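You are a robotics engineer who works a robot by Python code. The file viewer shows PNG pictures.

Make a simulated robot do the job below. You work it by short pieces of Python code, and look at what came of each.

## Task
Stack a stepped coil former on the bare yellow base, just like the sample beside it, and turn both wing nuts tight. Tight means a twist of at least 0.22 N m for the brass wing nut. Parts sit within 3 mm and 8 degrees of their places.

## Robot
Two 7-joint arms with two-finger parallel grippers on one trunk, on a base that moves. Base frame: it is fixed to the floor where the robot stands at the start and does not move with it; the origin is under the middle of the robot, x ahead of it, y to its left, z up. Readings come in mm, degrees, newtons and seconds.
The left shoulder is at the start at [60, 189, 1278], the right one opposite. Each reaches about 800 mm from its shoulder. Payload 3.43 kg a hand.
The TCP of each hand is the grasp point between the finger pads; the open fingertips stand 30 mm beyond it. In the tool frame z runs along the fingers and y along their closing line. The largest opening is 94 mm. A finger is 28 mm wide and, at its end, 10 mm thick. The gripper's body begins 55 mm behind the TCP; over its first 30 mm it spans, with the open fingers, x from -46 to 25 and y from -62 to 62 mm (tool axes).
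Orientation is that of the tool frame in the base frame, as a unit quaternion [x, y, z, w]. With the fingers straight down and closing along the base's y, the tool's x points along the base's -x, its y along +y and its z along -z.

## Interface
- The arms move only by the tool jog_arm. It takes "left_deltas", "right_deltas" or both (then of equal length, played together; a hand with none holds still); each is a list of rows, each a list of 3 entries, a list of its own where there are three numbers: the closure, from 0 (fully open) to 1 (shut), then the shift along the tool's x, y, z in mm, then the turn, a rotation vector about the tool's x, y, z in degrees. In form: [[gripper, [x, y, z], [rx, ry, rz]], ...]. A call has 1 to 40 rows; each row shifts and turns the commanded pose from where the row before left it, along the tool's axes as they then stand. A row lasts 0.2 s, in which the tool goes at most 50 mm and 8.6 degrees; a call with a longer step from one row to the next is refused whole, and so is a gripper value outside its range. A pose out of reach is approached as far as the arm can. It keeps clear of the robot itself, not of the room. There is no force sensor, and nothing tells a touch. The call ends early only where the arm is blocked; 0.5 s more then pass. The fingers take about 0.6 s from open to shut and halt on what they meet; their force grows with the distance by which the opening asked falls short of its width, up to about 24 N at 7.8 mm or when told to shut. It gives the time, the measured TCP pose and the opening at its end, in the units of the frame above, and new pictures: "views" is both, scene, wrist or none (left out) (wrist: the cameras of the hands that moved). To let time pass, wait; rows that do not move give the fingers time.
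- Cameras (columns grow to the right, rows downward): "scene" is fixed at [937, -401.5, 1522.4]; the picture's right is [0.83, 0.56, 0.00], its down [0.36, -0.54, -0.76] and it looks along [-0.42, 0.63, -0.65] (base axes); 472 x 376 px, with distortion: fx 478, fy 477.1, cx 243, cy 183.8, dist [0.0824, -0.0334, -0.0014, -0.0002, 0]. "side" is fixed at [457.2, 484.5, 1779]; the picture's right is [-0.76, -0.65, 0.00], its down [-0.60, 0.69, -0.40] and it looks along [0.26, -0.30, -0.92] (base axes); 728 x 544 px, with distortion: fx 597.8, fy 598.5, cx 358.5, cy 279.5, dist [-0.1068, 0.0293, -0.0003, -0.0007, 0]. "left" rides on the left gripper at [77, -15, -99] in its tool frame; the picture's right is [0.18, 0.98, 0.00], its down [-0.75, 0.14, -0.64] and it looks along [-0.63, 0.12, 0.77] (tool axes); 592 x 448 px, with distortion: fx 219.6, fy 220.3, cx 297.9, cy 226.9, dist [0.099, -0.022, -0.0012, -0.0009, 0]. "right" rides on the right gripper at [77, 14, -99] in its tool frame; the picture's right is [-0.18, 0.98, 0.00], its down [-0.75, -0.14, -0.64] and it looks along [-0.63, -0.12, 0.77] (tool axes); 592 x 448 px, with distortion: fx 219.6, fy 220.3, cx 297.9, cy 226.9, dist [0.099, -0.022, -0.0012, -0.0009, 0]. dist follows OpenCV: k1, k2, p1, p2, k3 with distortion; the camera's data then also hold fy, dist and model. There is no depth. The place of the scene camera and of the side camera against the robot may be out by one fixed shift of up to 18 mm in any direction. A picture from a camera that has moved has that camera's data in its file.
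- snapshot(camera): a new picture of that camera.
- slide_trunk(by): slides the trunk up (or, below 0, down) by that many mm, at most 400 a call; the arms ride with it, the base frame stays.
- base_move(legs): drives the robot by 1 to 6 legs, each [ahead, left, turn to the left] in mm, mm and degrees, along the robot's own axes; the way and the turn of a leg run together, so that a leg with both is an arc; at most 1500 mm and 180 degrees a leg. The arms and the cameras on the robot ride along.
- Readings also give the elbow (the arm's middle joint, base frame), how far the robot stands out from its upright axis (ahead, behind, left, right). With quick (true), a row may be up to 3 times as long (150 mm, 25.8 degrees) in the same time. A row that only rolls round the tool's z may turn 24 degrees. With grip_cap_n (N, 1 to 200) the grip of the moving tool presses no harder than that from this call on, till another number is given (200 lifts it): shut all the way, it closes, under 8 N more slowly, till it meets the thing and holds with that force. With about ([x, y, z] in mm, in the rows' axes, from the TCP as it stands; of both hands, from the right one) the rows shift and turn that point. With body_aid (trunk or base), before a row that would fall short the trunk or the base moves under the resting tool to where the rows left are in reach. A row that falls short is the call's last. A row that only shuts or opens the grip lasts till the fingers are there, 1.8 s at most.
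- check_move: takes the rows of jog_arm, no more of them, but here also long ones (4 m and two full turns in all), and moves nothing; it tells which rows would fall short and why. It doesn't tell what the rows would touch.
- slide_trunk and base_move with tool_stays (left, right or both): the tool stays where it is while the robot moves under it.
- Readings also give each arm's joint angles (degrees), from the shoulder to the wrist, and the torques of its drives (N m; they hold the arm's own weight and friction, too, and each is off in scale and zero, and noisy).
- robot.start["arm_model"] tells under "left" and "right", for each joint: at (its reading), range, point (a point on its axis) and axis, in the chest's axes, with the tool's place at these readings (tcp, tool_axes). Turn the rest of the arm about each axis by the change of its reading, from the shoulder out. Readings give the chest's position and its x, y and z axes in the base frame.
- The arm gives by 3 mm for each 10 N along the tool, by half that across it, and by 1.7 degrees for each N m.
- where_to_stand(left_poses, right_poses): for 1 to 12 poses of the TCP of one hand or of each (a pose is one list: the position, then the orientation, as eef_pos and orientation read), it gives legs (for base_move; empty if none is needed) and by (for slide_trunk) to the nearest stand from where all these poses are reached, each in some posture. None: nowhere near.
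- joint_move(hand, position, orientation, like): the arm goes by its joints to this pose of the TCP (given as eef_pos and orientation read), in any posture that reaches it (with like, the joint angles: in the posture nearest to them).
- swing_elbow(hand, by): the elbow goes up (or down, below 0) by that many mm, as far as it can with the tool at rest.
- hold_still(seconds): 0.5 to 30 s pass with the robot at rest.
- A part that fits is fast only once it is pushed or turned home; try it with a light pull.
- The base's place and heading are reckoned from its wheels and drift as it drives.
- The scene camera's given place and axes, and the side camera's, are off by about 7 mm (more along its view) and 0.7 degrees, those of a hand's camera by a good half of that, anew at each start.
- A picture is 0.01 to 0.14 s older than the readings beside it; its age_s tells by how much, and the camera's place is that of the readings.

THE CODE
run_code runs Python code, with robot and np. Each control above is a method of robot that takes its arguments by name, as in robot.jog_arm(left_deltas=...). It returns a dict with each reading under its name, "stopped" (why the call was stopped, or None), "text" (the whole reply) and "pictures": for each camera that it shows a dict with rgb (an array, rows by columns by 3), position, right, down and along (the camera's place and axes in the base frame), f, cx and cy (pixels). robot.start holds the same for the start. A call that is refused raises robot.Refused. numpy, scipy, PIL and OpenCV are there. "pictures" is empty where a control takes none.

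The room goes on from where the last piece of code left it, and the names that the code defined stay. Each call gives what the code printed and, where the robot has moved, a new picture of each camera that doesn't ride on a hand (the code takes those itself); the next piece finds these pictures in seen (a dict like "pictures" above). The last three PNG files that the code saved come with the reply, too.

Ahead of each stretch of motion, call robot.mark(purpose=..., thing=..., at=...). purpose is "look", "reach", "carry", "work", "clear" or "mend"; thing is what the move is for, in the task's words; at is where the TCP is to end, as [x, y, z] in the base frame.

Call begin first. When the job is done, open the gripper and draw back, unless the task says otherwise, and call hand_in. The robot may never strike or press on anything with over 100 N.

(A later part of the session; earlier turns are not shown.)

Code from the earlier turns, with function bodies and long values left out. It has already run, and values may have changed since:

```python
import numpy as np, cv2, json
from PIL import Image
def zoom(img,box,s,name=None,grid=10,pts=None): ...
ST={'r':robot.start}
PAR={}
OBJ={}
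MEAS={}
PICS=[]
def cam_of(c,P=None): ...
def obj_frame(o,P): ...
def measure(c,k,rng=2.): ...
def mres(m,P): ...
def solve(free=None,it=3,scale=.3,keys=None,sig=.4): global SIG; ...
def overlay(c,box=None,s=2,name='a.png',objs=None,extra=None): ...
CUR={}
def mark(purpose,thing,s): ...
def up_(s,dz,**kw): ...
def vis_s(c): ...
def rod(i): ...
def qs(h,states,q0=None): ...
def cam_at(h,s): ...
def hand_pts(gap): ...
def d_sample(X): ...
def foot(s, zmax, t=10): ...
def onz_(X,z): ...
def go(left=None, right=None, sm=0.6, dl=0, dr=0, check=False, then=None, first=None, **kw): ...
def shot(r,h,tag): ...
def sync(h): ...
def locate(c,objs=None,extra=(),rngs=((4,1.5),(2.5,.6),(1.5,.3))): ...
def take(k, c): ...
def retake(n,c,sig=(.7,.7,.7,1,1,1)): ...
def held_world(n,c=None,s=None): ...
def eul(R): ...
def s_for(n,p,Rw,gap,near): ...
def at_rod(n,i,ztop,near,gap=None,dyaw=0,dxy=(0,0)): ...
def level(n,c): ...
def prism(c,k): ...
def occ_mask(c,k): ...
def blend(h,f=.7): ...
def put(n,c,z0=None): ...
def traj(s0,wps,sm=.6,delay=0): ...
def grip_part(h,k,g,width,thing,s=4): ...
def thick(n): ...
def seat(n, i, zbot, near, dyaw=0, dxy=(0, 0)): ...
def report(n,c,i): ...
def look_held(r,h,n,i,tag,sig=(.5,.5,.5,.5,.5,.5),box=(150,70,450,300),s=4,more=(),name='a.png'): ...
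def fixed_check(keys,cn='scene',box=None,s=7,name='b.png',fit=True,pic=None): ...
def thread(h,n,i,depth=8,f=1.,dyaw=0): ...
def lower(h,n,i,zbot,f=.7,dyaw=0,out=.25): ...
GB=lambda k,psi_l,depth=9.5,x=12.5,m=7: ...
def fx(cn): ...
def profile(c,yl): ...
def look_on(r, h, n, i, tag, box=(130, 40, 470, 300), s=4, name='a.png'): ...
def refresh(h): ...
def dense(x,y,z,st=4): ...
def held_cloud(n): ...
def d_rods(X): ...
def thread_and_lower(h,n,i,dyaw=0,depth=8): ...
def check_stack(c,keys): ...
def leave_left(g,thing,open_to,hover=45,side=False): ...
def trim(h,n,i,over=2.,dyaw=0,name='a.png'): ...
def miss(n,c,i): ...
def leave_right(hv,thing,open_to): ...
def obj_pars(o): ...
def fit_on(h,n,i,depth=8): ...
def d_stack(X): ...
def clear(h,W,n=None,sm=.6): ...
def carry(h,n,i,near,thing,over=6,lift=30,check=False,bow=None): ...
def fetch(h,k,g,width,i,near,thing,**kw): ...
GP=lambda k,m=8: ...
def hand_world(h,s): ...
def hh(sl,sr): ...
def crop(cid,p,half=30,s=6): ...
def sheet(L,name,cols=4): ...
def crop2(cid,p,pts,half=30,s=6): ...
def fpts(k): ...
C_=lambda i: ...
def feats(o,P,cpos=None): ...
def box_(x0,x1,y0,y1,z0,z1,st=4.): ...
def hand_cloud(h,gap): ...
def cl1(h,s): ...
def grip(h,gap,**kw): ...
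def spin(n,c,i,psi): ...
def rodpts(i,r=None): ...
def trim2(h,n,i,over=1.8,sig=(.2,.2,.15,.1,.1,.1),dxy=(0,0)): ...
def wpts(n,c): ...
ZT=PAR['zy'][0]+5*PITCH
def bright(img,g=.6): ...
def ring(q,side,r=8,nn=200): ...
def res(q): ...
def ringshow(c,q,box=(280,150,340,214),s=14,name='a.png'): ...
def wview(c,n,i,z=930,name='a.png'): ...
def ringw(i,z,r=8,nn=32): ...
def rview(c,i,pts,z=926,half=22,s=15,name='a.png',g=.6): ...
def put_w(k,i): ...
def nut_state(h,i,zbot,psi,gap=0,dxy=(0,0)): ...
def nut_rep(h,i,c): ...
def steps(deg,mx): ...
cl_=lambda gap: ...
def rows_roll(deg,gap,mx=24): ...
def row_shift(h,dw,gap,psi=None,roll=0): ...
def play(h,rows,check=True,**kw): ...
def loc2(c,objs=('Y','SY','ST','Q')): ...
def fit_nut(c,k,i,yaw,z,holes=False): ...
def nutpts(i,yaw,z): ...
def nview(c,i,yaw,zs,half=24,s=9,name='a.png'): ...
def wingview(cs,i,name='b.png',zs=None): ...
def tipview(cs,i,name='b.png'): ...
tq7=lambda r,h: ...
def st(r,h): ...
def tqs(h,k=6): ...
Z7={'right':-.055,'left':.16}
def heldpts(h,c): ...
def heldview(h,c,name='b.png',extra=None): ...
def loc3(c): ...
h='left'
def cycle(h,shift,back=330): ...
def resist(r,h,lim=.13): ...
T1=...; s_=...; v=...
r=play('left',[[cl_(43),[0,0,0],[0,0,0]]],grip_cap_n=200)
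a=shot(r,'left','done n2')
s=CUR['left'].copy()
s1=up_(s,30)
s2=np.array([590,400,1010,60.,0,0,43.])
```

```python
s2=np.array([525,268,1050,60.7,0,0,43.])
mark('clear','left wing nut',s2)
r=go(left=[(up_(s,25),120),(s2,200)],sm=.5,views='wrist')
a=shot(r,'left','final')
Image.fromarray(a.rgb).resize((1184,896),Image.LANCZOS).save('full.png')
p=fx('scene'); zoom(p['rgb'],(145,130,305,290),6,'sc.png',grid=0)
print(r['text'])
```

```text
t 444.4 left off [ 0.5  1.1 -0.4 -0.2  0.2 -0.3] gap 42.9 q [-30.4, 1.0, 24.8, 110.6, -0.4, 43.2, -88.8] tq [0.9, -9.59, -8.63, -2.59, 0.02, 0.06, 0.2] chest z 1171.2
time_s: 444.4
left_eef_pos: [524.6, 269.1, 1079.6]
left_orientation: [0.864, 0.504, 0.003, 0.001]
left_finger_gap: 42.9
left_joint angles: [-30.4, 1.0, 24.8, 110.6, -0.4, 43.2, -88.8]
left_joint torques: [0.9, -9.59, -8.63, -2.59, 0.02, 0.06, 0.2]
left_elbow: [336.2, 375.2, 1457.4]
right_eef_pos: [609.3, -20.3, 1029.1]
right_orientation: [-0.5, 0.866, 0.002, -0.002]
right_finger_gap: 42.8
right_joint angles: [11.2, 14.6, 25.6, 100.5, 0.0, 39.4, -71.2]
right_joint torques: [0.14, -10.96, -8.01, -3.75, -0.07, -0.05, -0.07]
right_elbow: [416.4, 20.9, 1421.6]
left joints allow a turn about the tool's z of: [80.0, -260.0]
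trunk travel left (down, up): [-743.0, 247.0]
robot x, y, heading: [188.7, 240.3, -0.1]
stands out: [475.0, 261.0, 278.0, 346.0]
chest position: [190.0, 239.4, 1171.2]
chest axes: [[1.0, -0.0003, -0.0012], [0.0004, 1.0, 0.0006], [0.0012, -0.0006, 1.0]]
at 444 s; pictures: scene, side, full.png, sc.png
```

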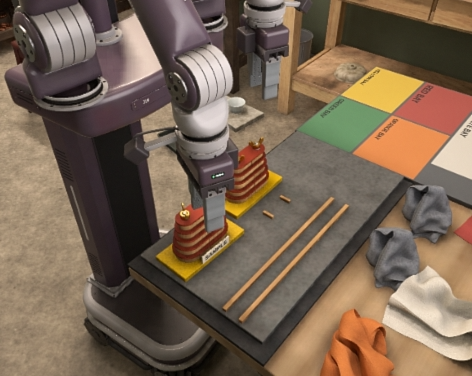

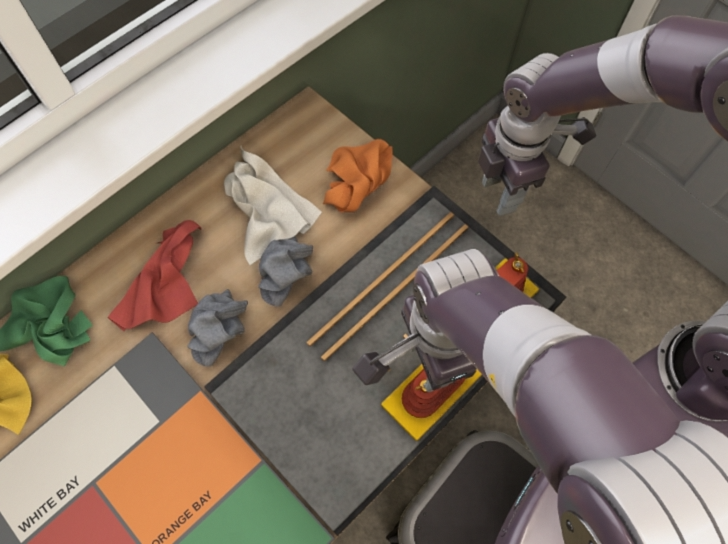

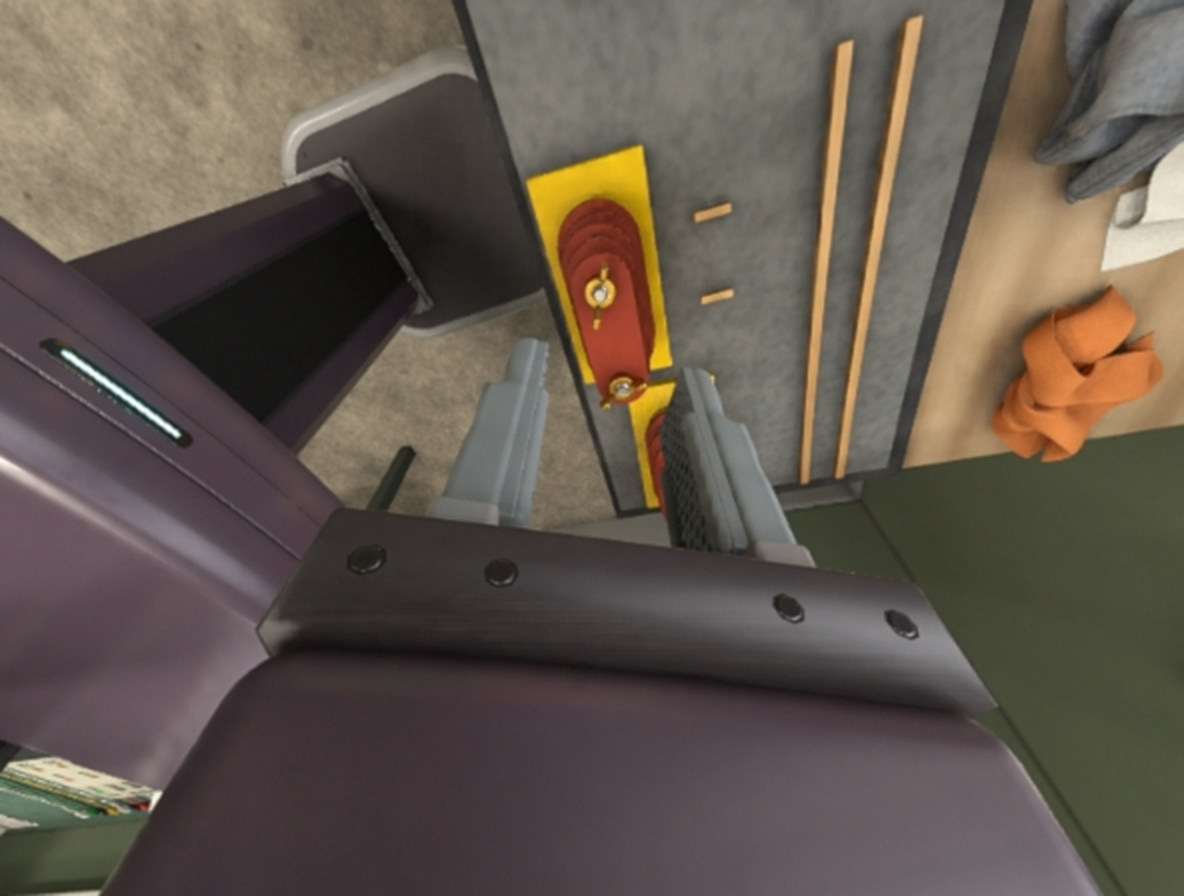

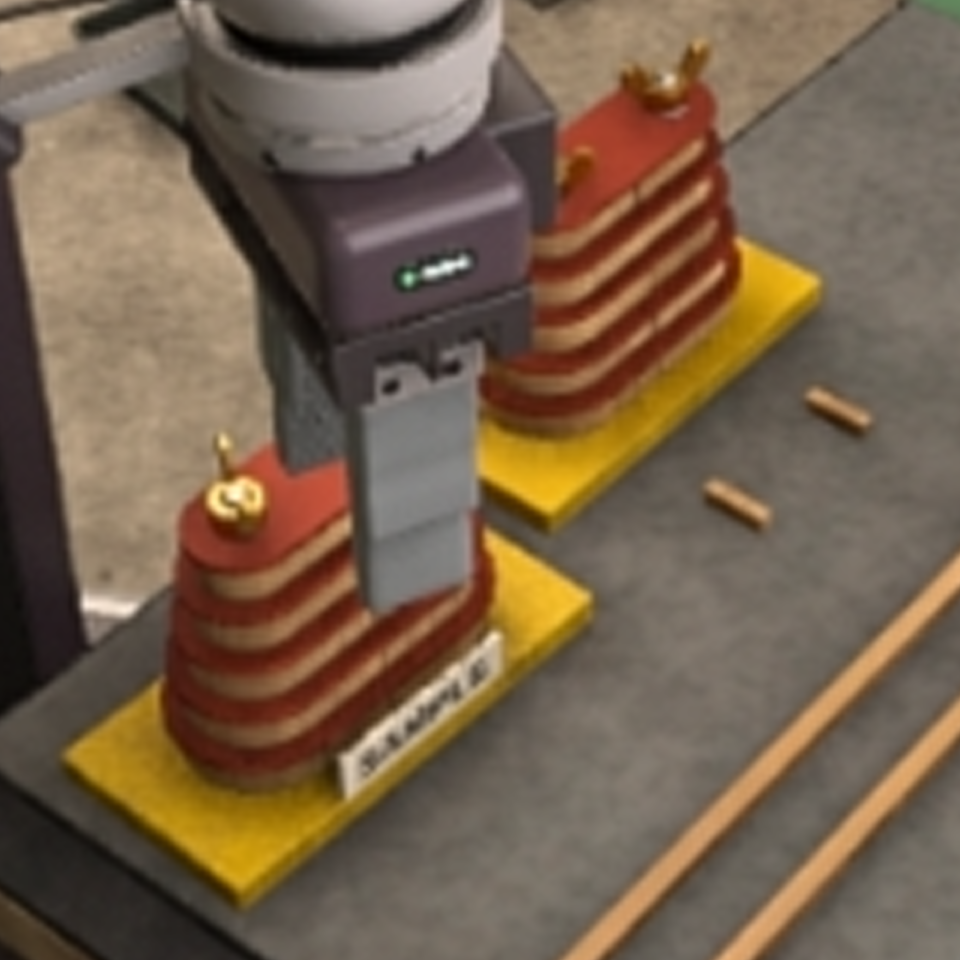

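```python
try:
    loc3(a)
except Exception as e: print('loc',e)
print({k:(v.get('kind'),v.get('stack'),v.get('on')) for k,v in OBJ.items()})
cc=cam_of(a)
pts=[]
for k,v in OBJ.items():
    if v.get('stack') and v.get('kind')=='p':
        try: pts.append(cc.proj(fpts(k)))
        except Exception as e: print(k,e)
box=(255,65,345,215)
L=[zoom(bright(a.rgb,.75),box,6,grid=0)]
if pts: L.append(zoom(bright(a.rgb,.75),box,6,grid=0,pts=np.vstack(pts)))
L.append(zoom(bright(a.rgb,.75),box,6,grid=0,pts=cc.proj(np.vstack([nutpts(0,195.07,ZT+9.1),nutpts(1,63,ZT+9.2)]))))
Image.fromarray(np.hstack(L)).save('fin.png')
st=robot.start['pictures']
Image.fromarray(np.hstack([st['scene']['rgb'],fx('scene')['rgb']])).resize((1888,752),Image.LANCZOS).save('cmp1.png')
Image.fromarray(np.hstack([st['side']['rgb'],fx('side')['rgb']])).save('cmp2.png')
```

```text
pic 190 {'Y': 64, 'SY': 28, 'Q': 172, 'M': 65} (329, 0.096) [-0.72 -0.42  0.34 -0.02  0.02  0.08] +- [0.32 0.3  0.3  0.06 0.06 0.04]
{'b7': ('b', None, False), 'b8': ('b', None, False), 'b1': ('b', None, False), 'b3': ('b', None, False), 'b2': ('b', None, False), 'b9': ('b', None, False), 'b6': ('b', None, False), 'b10': ('b', None, False), 'b4': ('b', None, False), 'b5': ('b', None, False), 'p3': ('p', None, False), 'p1': ('p', None, False), 'p5': ('p', None, False), 'p2': ('p', None, False), 'p4': ('p', None, False), 'Y': ('Y', None, True), 'R': ('R', None, False), 'SY': ('Y', None, True), 'ST': ('p', None, True), 'h_b8_12': ('b', None, False), 'h_b8_13': ('b', None, False), 'h_b8_14': ('b', None, False), 'h_b8_15': ('b', None, False), 'h_b8_16': ('b', None, False), 's_b8': ('b', True, True), 'h_b7_18': ('b', None, False), 'h_b7_19': ('b', None, False), 'h_b7_21': ('b', None, False), 'h_b7_22': ('b', None, False), 's_b7': ('b', True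, True), 'h_p3_29': ('p', None, False), 'h_p3_30': ('p', None, False), 'h_p3_31': ('p', None, False), 'h_p3_32': ('p', None, False), 's_p3': ('p', True, True), 'h_b3_36': ('b', None, False), 'h_b3_37': ('b', None, False), 'h_b3_38': ('b', None, False), 'h_b3_39': ('b', None, False), 's_b3': ('b', True, True), 'h_b1_43': ('b', None, False), 'h_b1_44': ('b', None, False), 'h_b1_45': ('b', None, False), 'h_b1_46': ('b', None, False), 's_b1': ('b', True, True), 'h_p1_50': ('p', None, False), 'h_p1_51': ('p', None, False), 'h_p1_52': ('p', None, False), 'h_p1_53': ('p', None, False), 'h_p1_54': ('p', None, False), 's_p1': ('p', True, True), 'h_b9_57': ('b', None, False), 'h_b9_58': ('b', None, False), 'Q': ('Q', None, True), 'M': ('M', None, True), 'h_b9_59': ('b', None, False), 'h_b9_60': ('b', None, False), 'h_b9_61': ('b', None, False), 's_b9': ('b', True, True), 'h_b2_63': ('b', None, False), 'h_b2_64': ('b', None, False), 'h_b2_65': ('b', None, False), 'h_b2_66': ('b', None, False), 's_b2': ('b', True, True), 'h_p5_70': ('p', None, False), 'h_p5_71': ('p', None, False), 'h_p5_72': ('p', None, False), 'h_p5_73': ('p', None, False), 's_p5': ('p', True, True), 'h_b6_76': ('b', None, False), 'h_b6_77': ('b', None, False), 'h_b6_78': ('b', None, False), 'h_b6_79': ('b', None, False), 'h_b6_80': ('b', None, False), 's_b6': ('b', True, True), 'h_b10_82': ('b', None, False), 'h_b10_83': ('b', None, False), 'h_b10_84': ('b', None, False), 'h_b10_85': ('b', None, False), 'h_b10_86': ('b', None, False), 's_b10': ('b', True, True), 'h_p2_89': ('p', None, False), 'h_p2_90': ('p', None, False), 'h_p2_91': ('p', None, False), 'h_p2_92': ('p', None, False), 's_p2': ('p', True, True), 'h_b4_95': ('b', None, False), 'h_b4_96': ('b', None, False), 'h_b4_97': ('b', None, False), 'h_b4_98':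 ('b', None, False), 's_b4': ('b', True, True), 'h_b5_100': ('b', None, False), 'h_b5_101': ('b', None, False), 'h_b5_102': ('b', None, False), 'h_b5_103': ('b', None, False), 'h_b5_104': ('b', None, False), 'w1': ('w', None, False), 'w2': ('w', None, False), 's_b5': ('b', True, True), 'h_p4_108': ('p', None, False), 'h_p4_109': ('p', None, False), 'h_p4_110': ('p', None, False), 'n1': ('n', None, False), 'n2': ('n', None, False), 's_p4': ('p', True, True), 'h_w2_114': ('w', None, False), 'h_w2_115': ('w', None, False), 'h_w2_116': ('w', None, False), 'h_w2_117': ('w', None, False), 'h_w2_132': ('w', None, False), 's_w2': ('w', True, False), 'h_w1_140': ('w', None, False), 's_w1': ('w', True, False), 's_n1': ('n', True, False), 's_n2': ('n', True, False)}
at 444 s; pictures: fin.png, cmp1.png, cmp2.png
```

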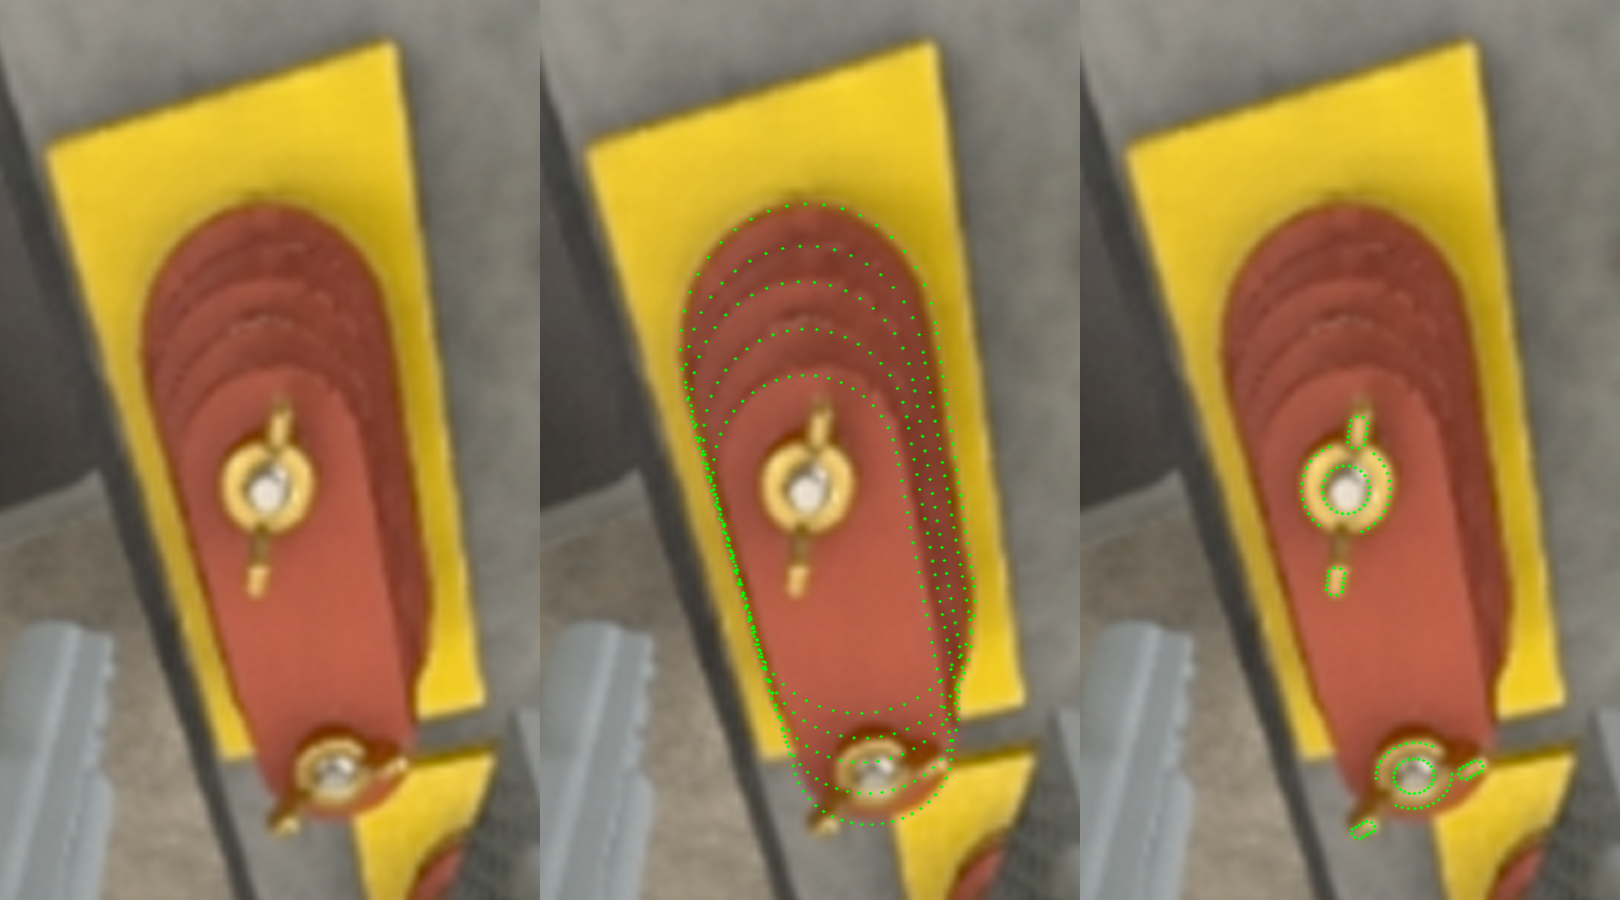

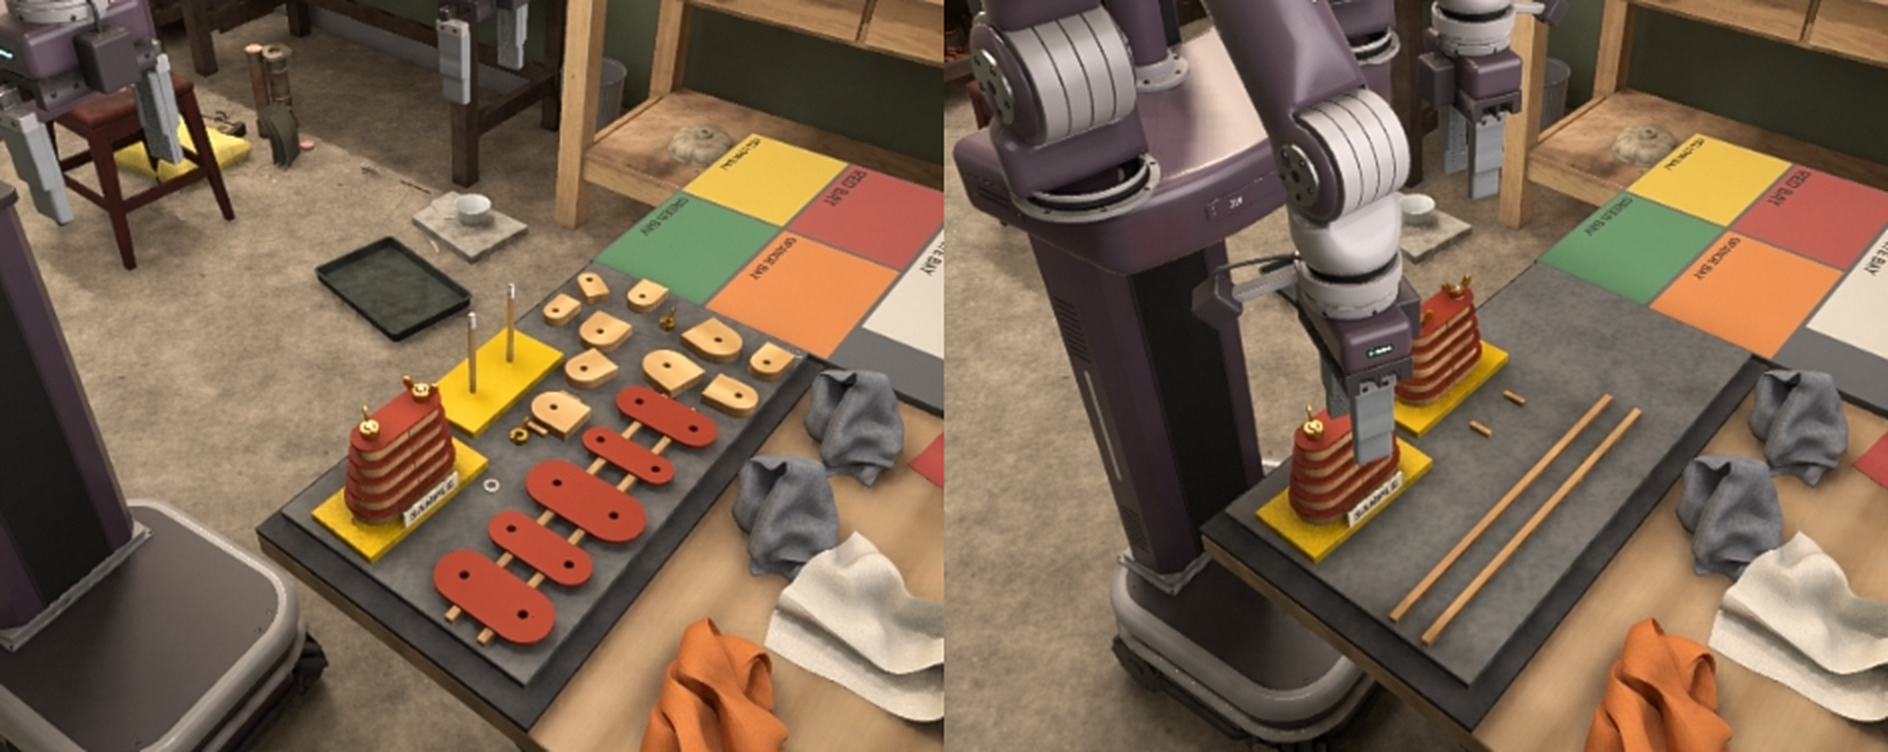

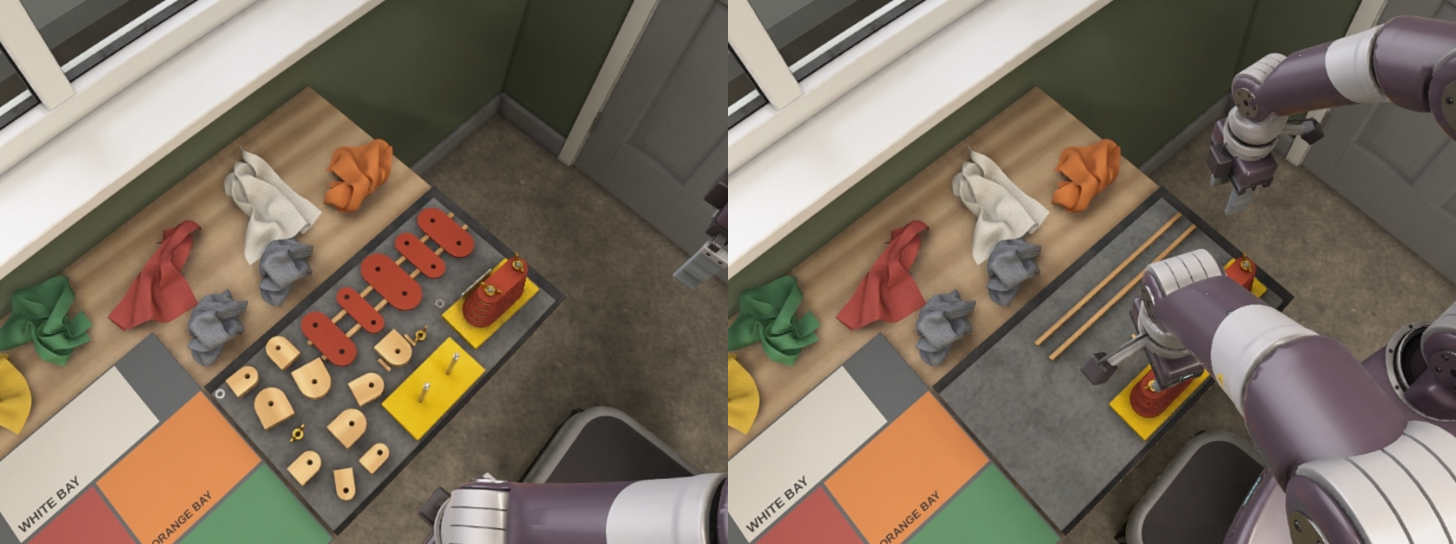

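```python
pY,RY=obj_frame(OBJ['Y'],PAR); yawY=np.degrees(np.arctan2(RY[1,0],RY[0,0]))
print('base',pY.round(2),yawY.round(2))
ks=['s_p3','s_p1','s_p5','s_p2','s_p4']
for k in ks:
    o=OBJ[k]; print(k,o,PAR[o['pose']].round(2),'off',(PAR[o['pose']][:2]-pY[:2]).round(2))
import copy
k='s_p4'; o=OBJ[k]
print(type(PICS), len(PICS))
pic=lambda i:(PICS[i] if isinstance(PICS,dict) else [c for c in PICS if c.id==i][0])
keep=copy.deepcopy({kk:PAR[kk] for kk in PAR})
for ids_ in ([189],[190],[189,190]):
    try:
        for rng in (3,2,1.5):
            for i in ids_: measure(pic(i),k,rng)
            solve(free=[o['pose']],keys=[(i,k) for i in ids_],it=2)
        print(ids_,'off',(PAR[o['pose']][:2]-pY[:2]).round(2),'yaw',((PAR[o['pose']][2]-yawY+90)%180-90).round(2),[ (MEAS[(i,k)]['ok'].sum(),np.median(np.abs(mres(MEAS[(i,k)],PAR))).round(2)) for i in ids_])
    except Exception as e: print('err',repr(e))
L=[]
for i,box in ((189,(265,140,355,275)),(190,(255,100,345,235))):
    c=pic(i); L.append(zoom(bright(c.rgb,.75),box,7,grid=0,pts=cam_of(c).proj(fpts(k))))
Image.fromarray(np.hstack(L)).save('fin.png')
```

```text
base [516.8  226.72 826.64] 85.21
s_p3 {'kind': 'p', 'k': 0, 'pose': 's_p3', 'z': 'zs_p3', 'on': True, 'stack': True, 'holes': False} [517.64 227.22  84.69] off [0.84 0.5 ]
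s_p1 {'kind': 'p', 'k': 1, 'pose': 's_p1', 'z': 'zs_p1', 'on': True, 'stack': True, 'holes': False} [517.12 226.17  85.79] off [ 0.32 -0.55]
s_p5 {'kind': 'p', 'k': 2, 'pose': 's_p5', 'z': 'zs_p5', 'on': True, 'stack': True, 'holes': False} [516.5  227.02  85.39] off [-0.3  0.3]
s_p2 {'kind': 'p', 'k': 3, 'pose': 's_p2', 'z': 'zs_p2', 'on': True, 'stack': True, 'holes': False} [516.78 226.03  85.38] off [-0.02 -0.69]
s_p4 {'kind': 'p', 'k': 4, 'pose': 's_p4', 'z': 'zs_p4', 'on': True, 'stack': True, 'holes': False} [516.6  226.1   85.22] off [-0.2  -0.62]
<class 'list'> 181
[189] off [ 0.09 -0.31] yaw -1.38 [(np.int64(18), np.float64(0.34))]
[190] off [ 0.97 -0.32] yaw -0.79 [(np.int64(62), np.float64(0.2))]
[189, 190] off [ 0.98 -0.17] yaw -0.79 [(np.int64(22), np.float64(0.54)), (np.int64(62), np.float64(0.23))]
at 444 s; pictures: fin.png
```

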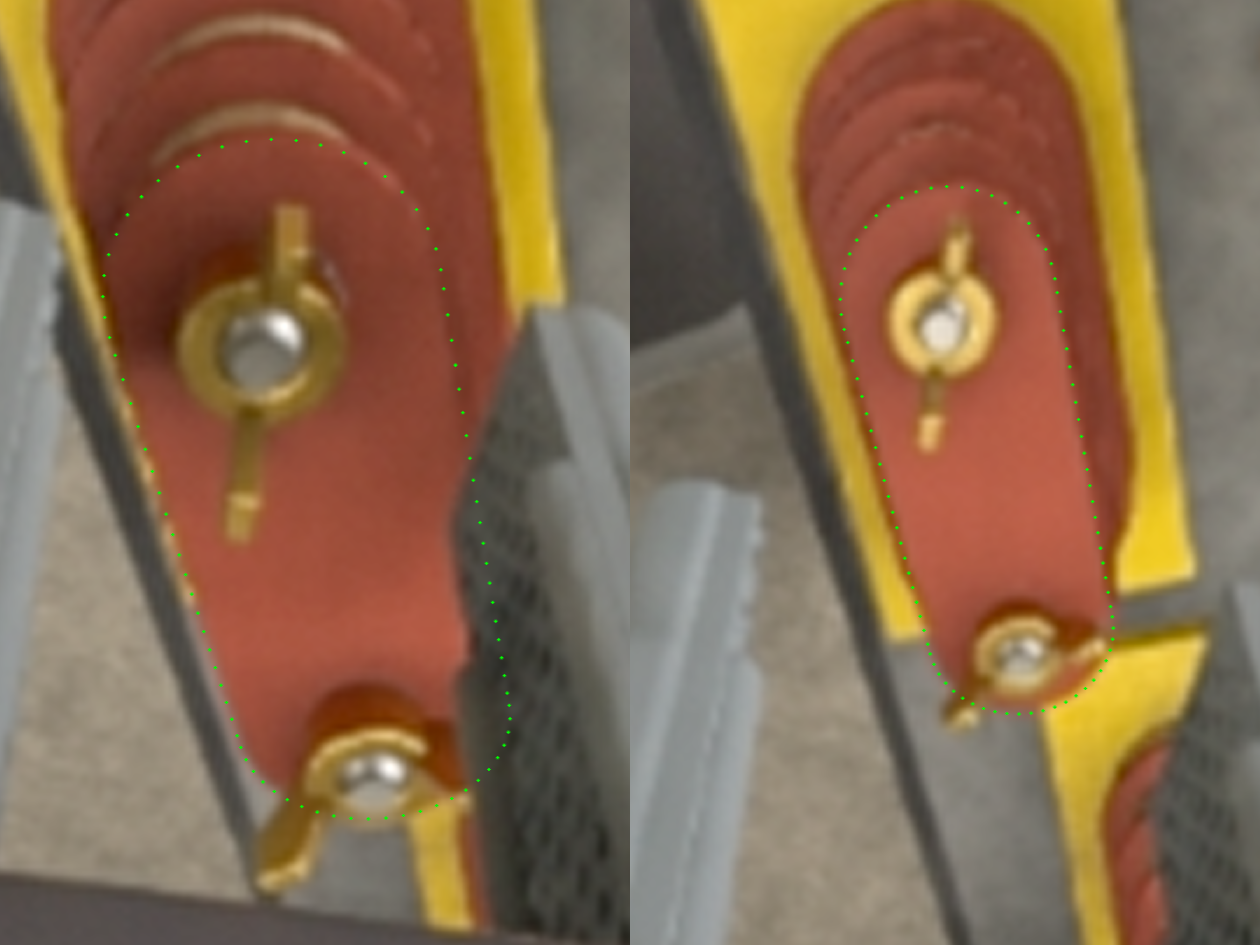

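Request:
hand_in()

```text
Handed in.
```

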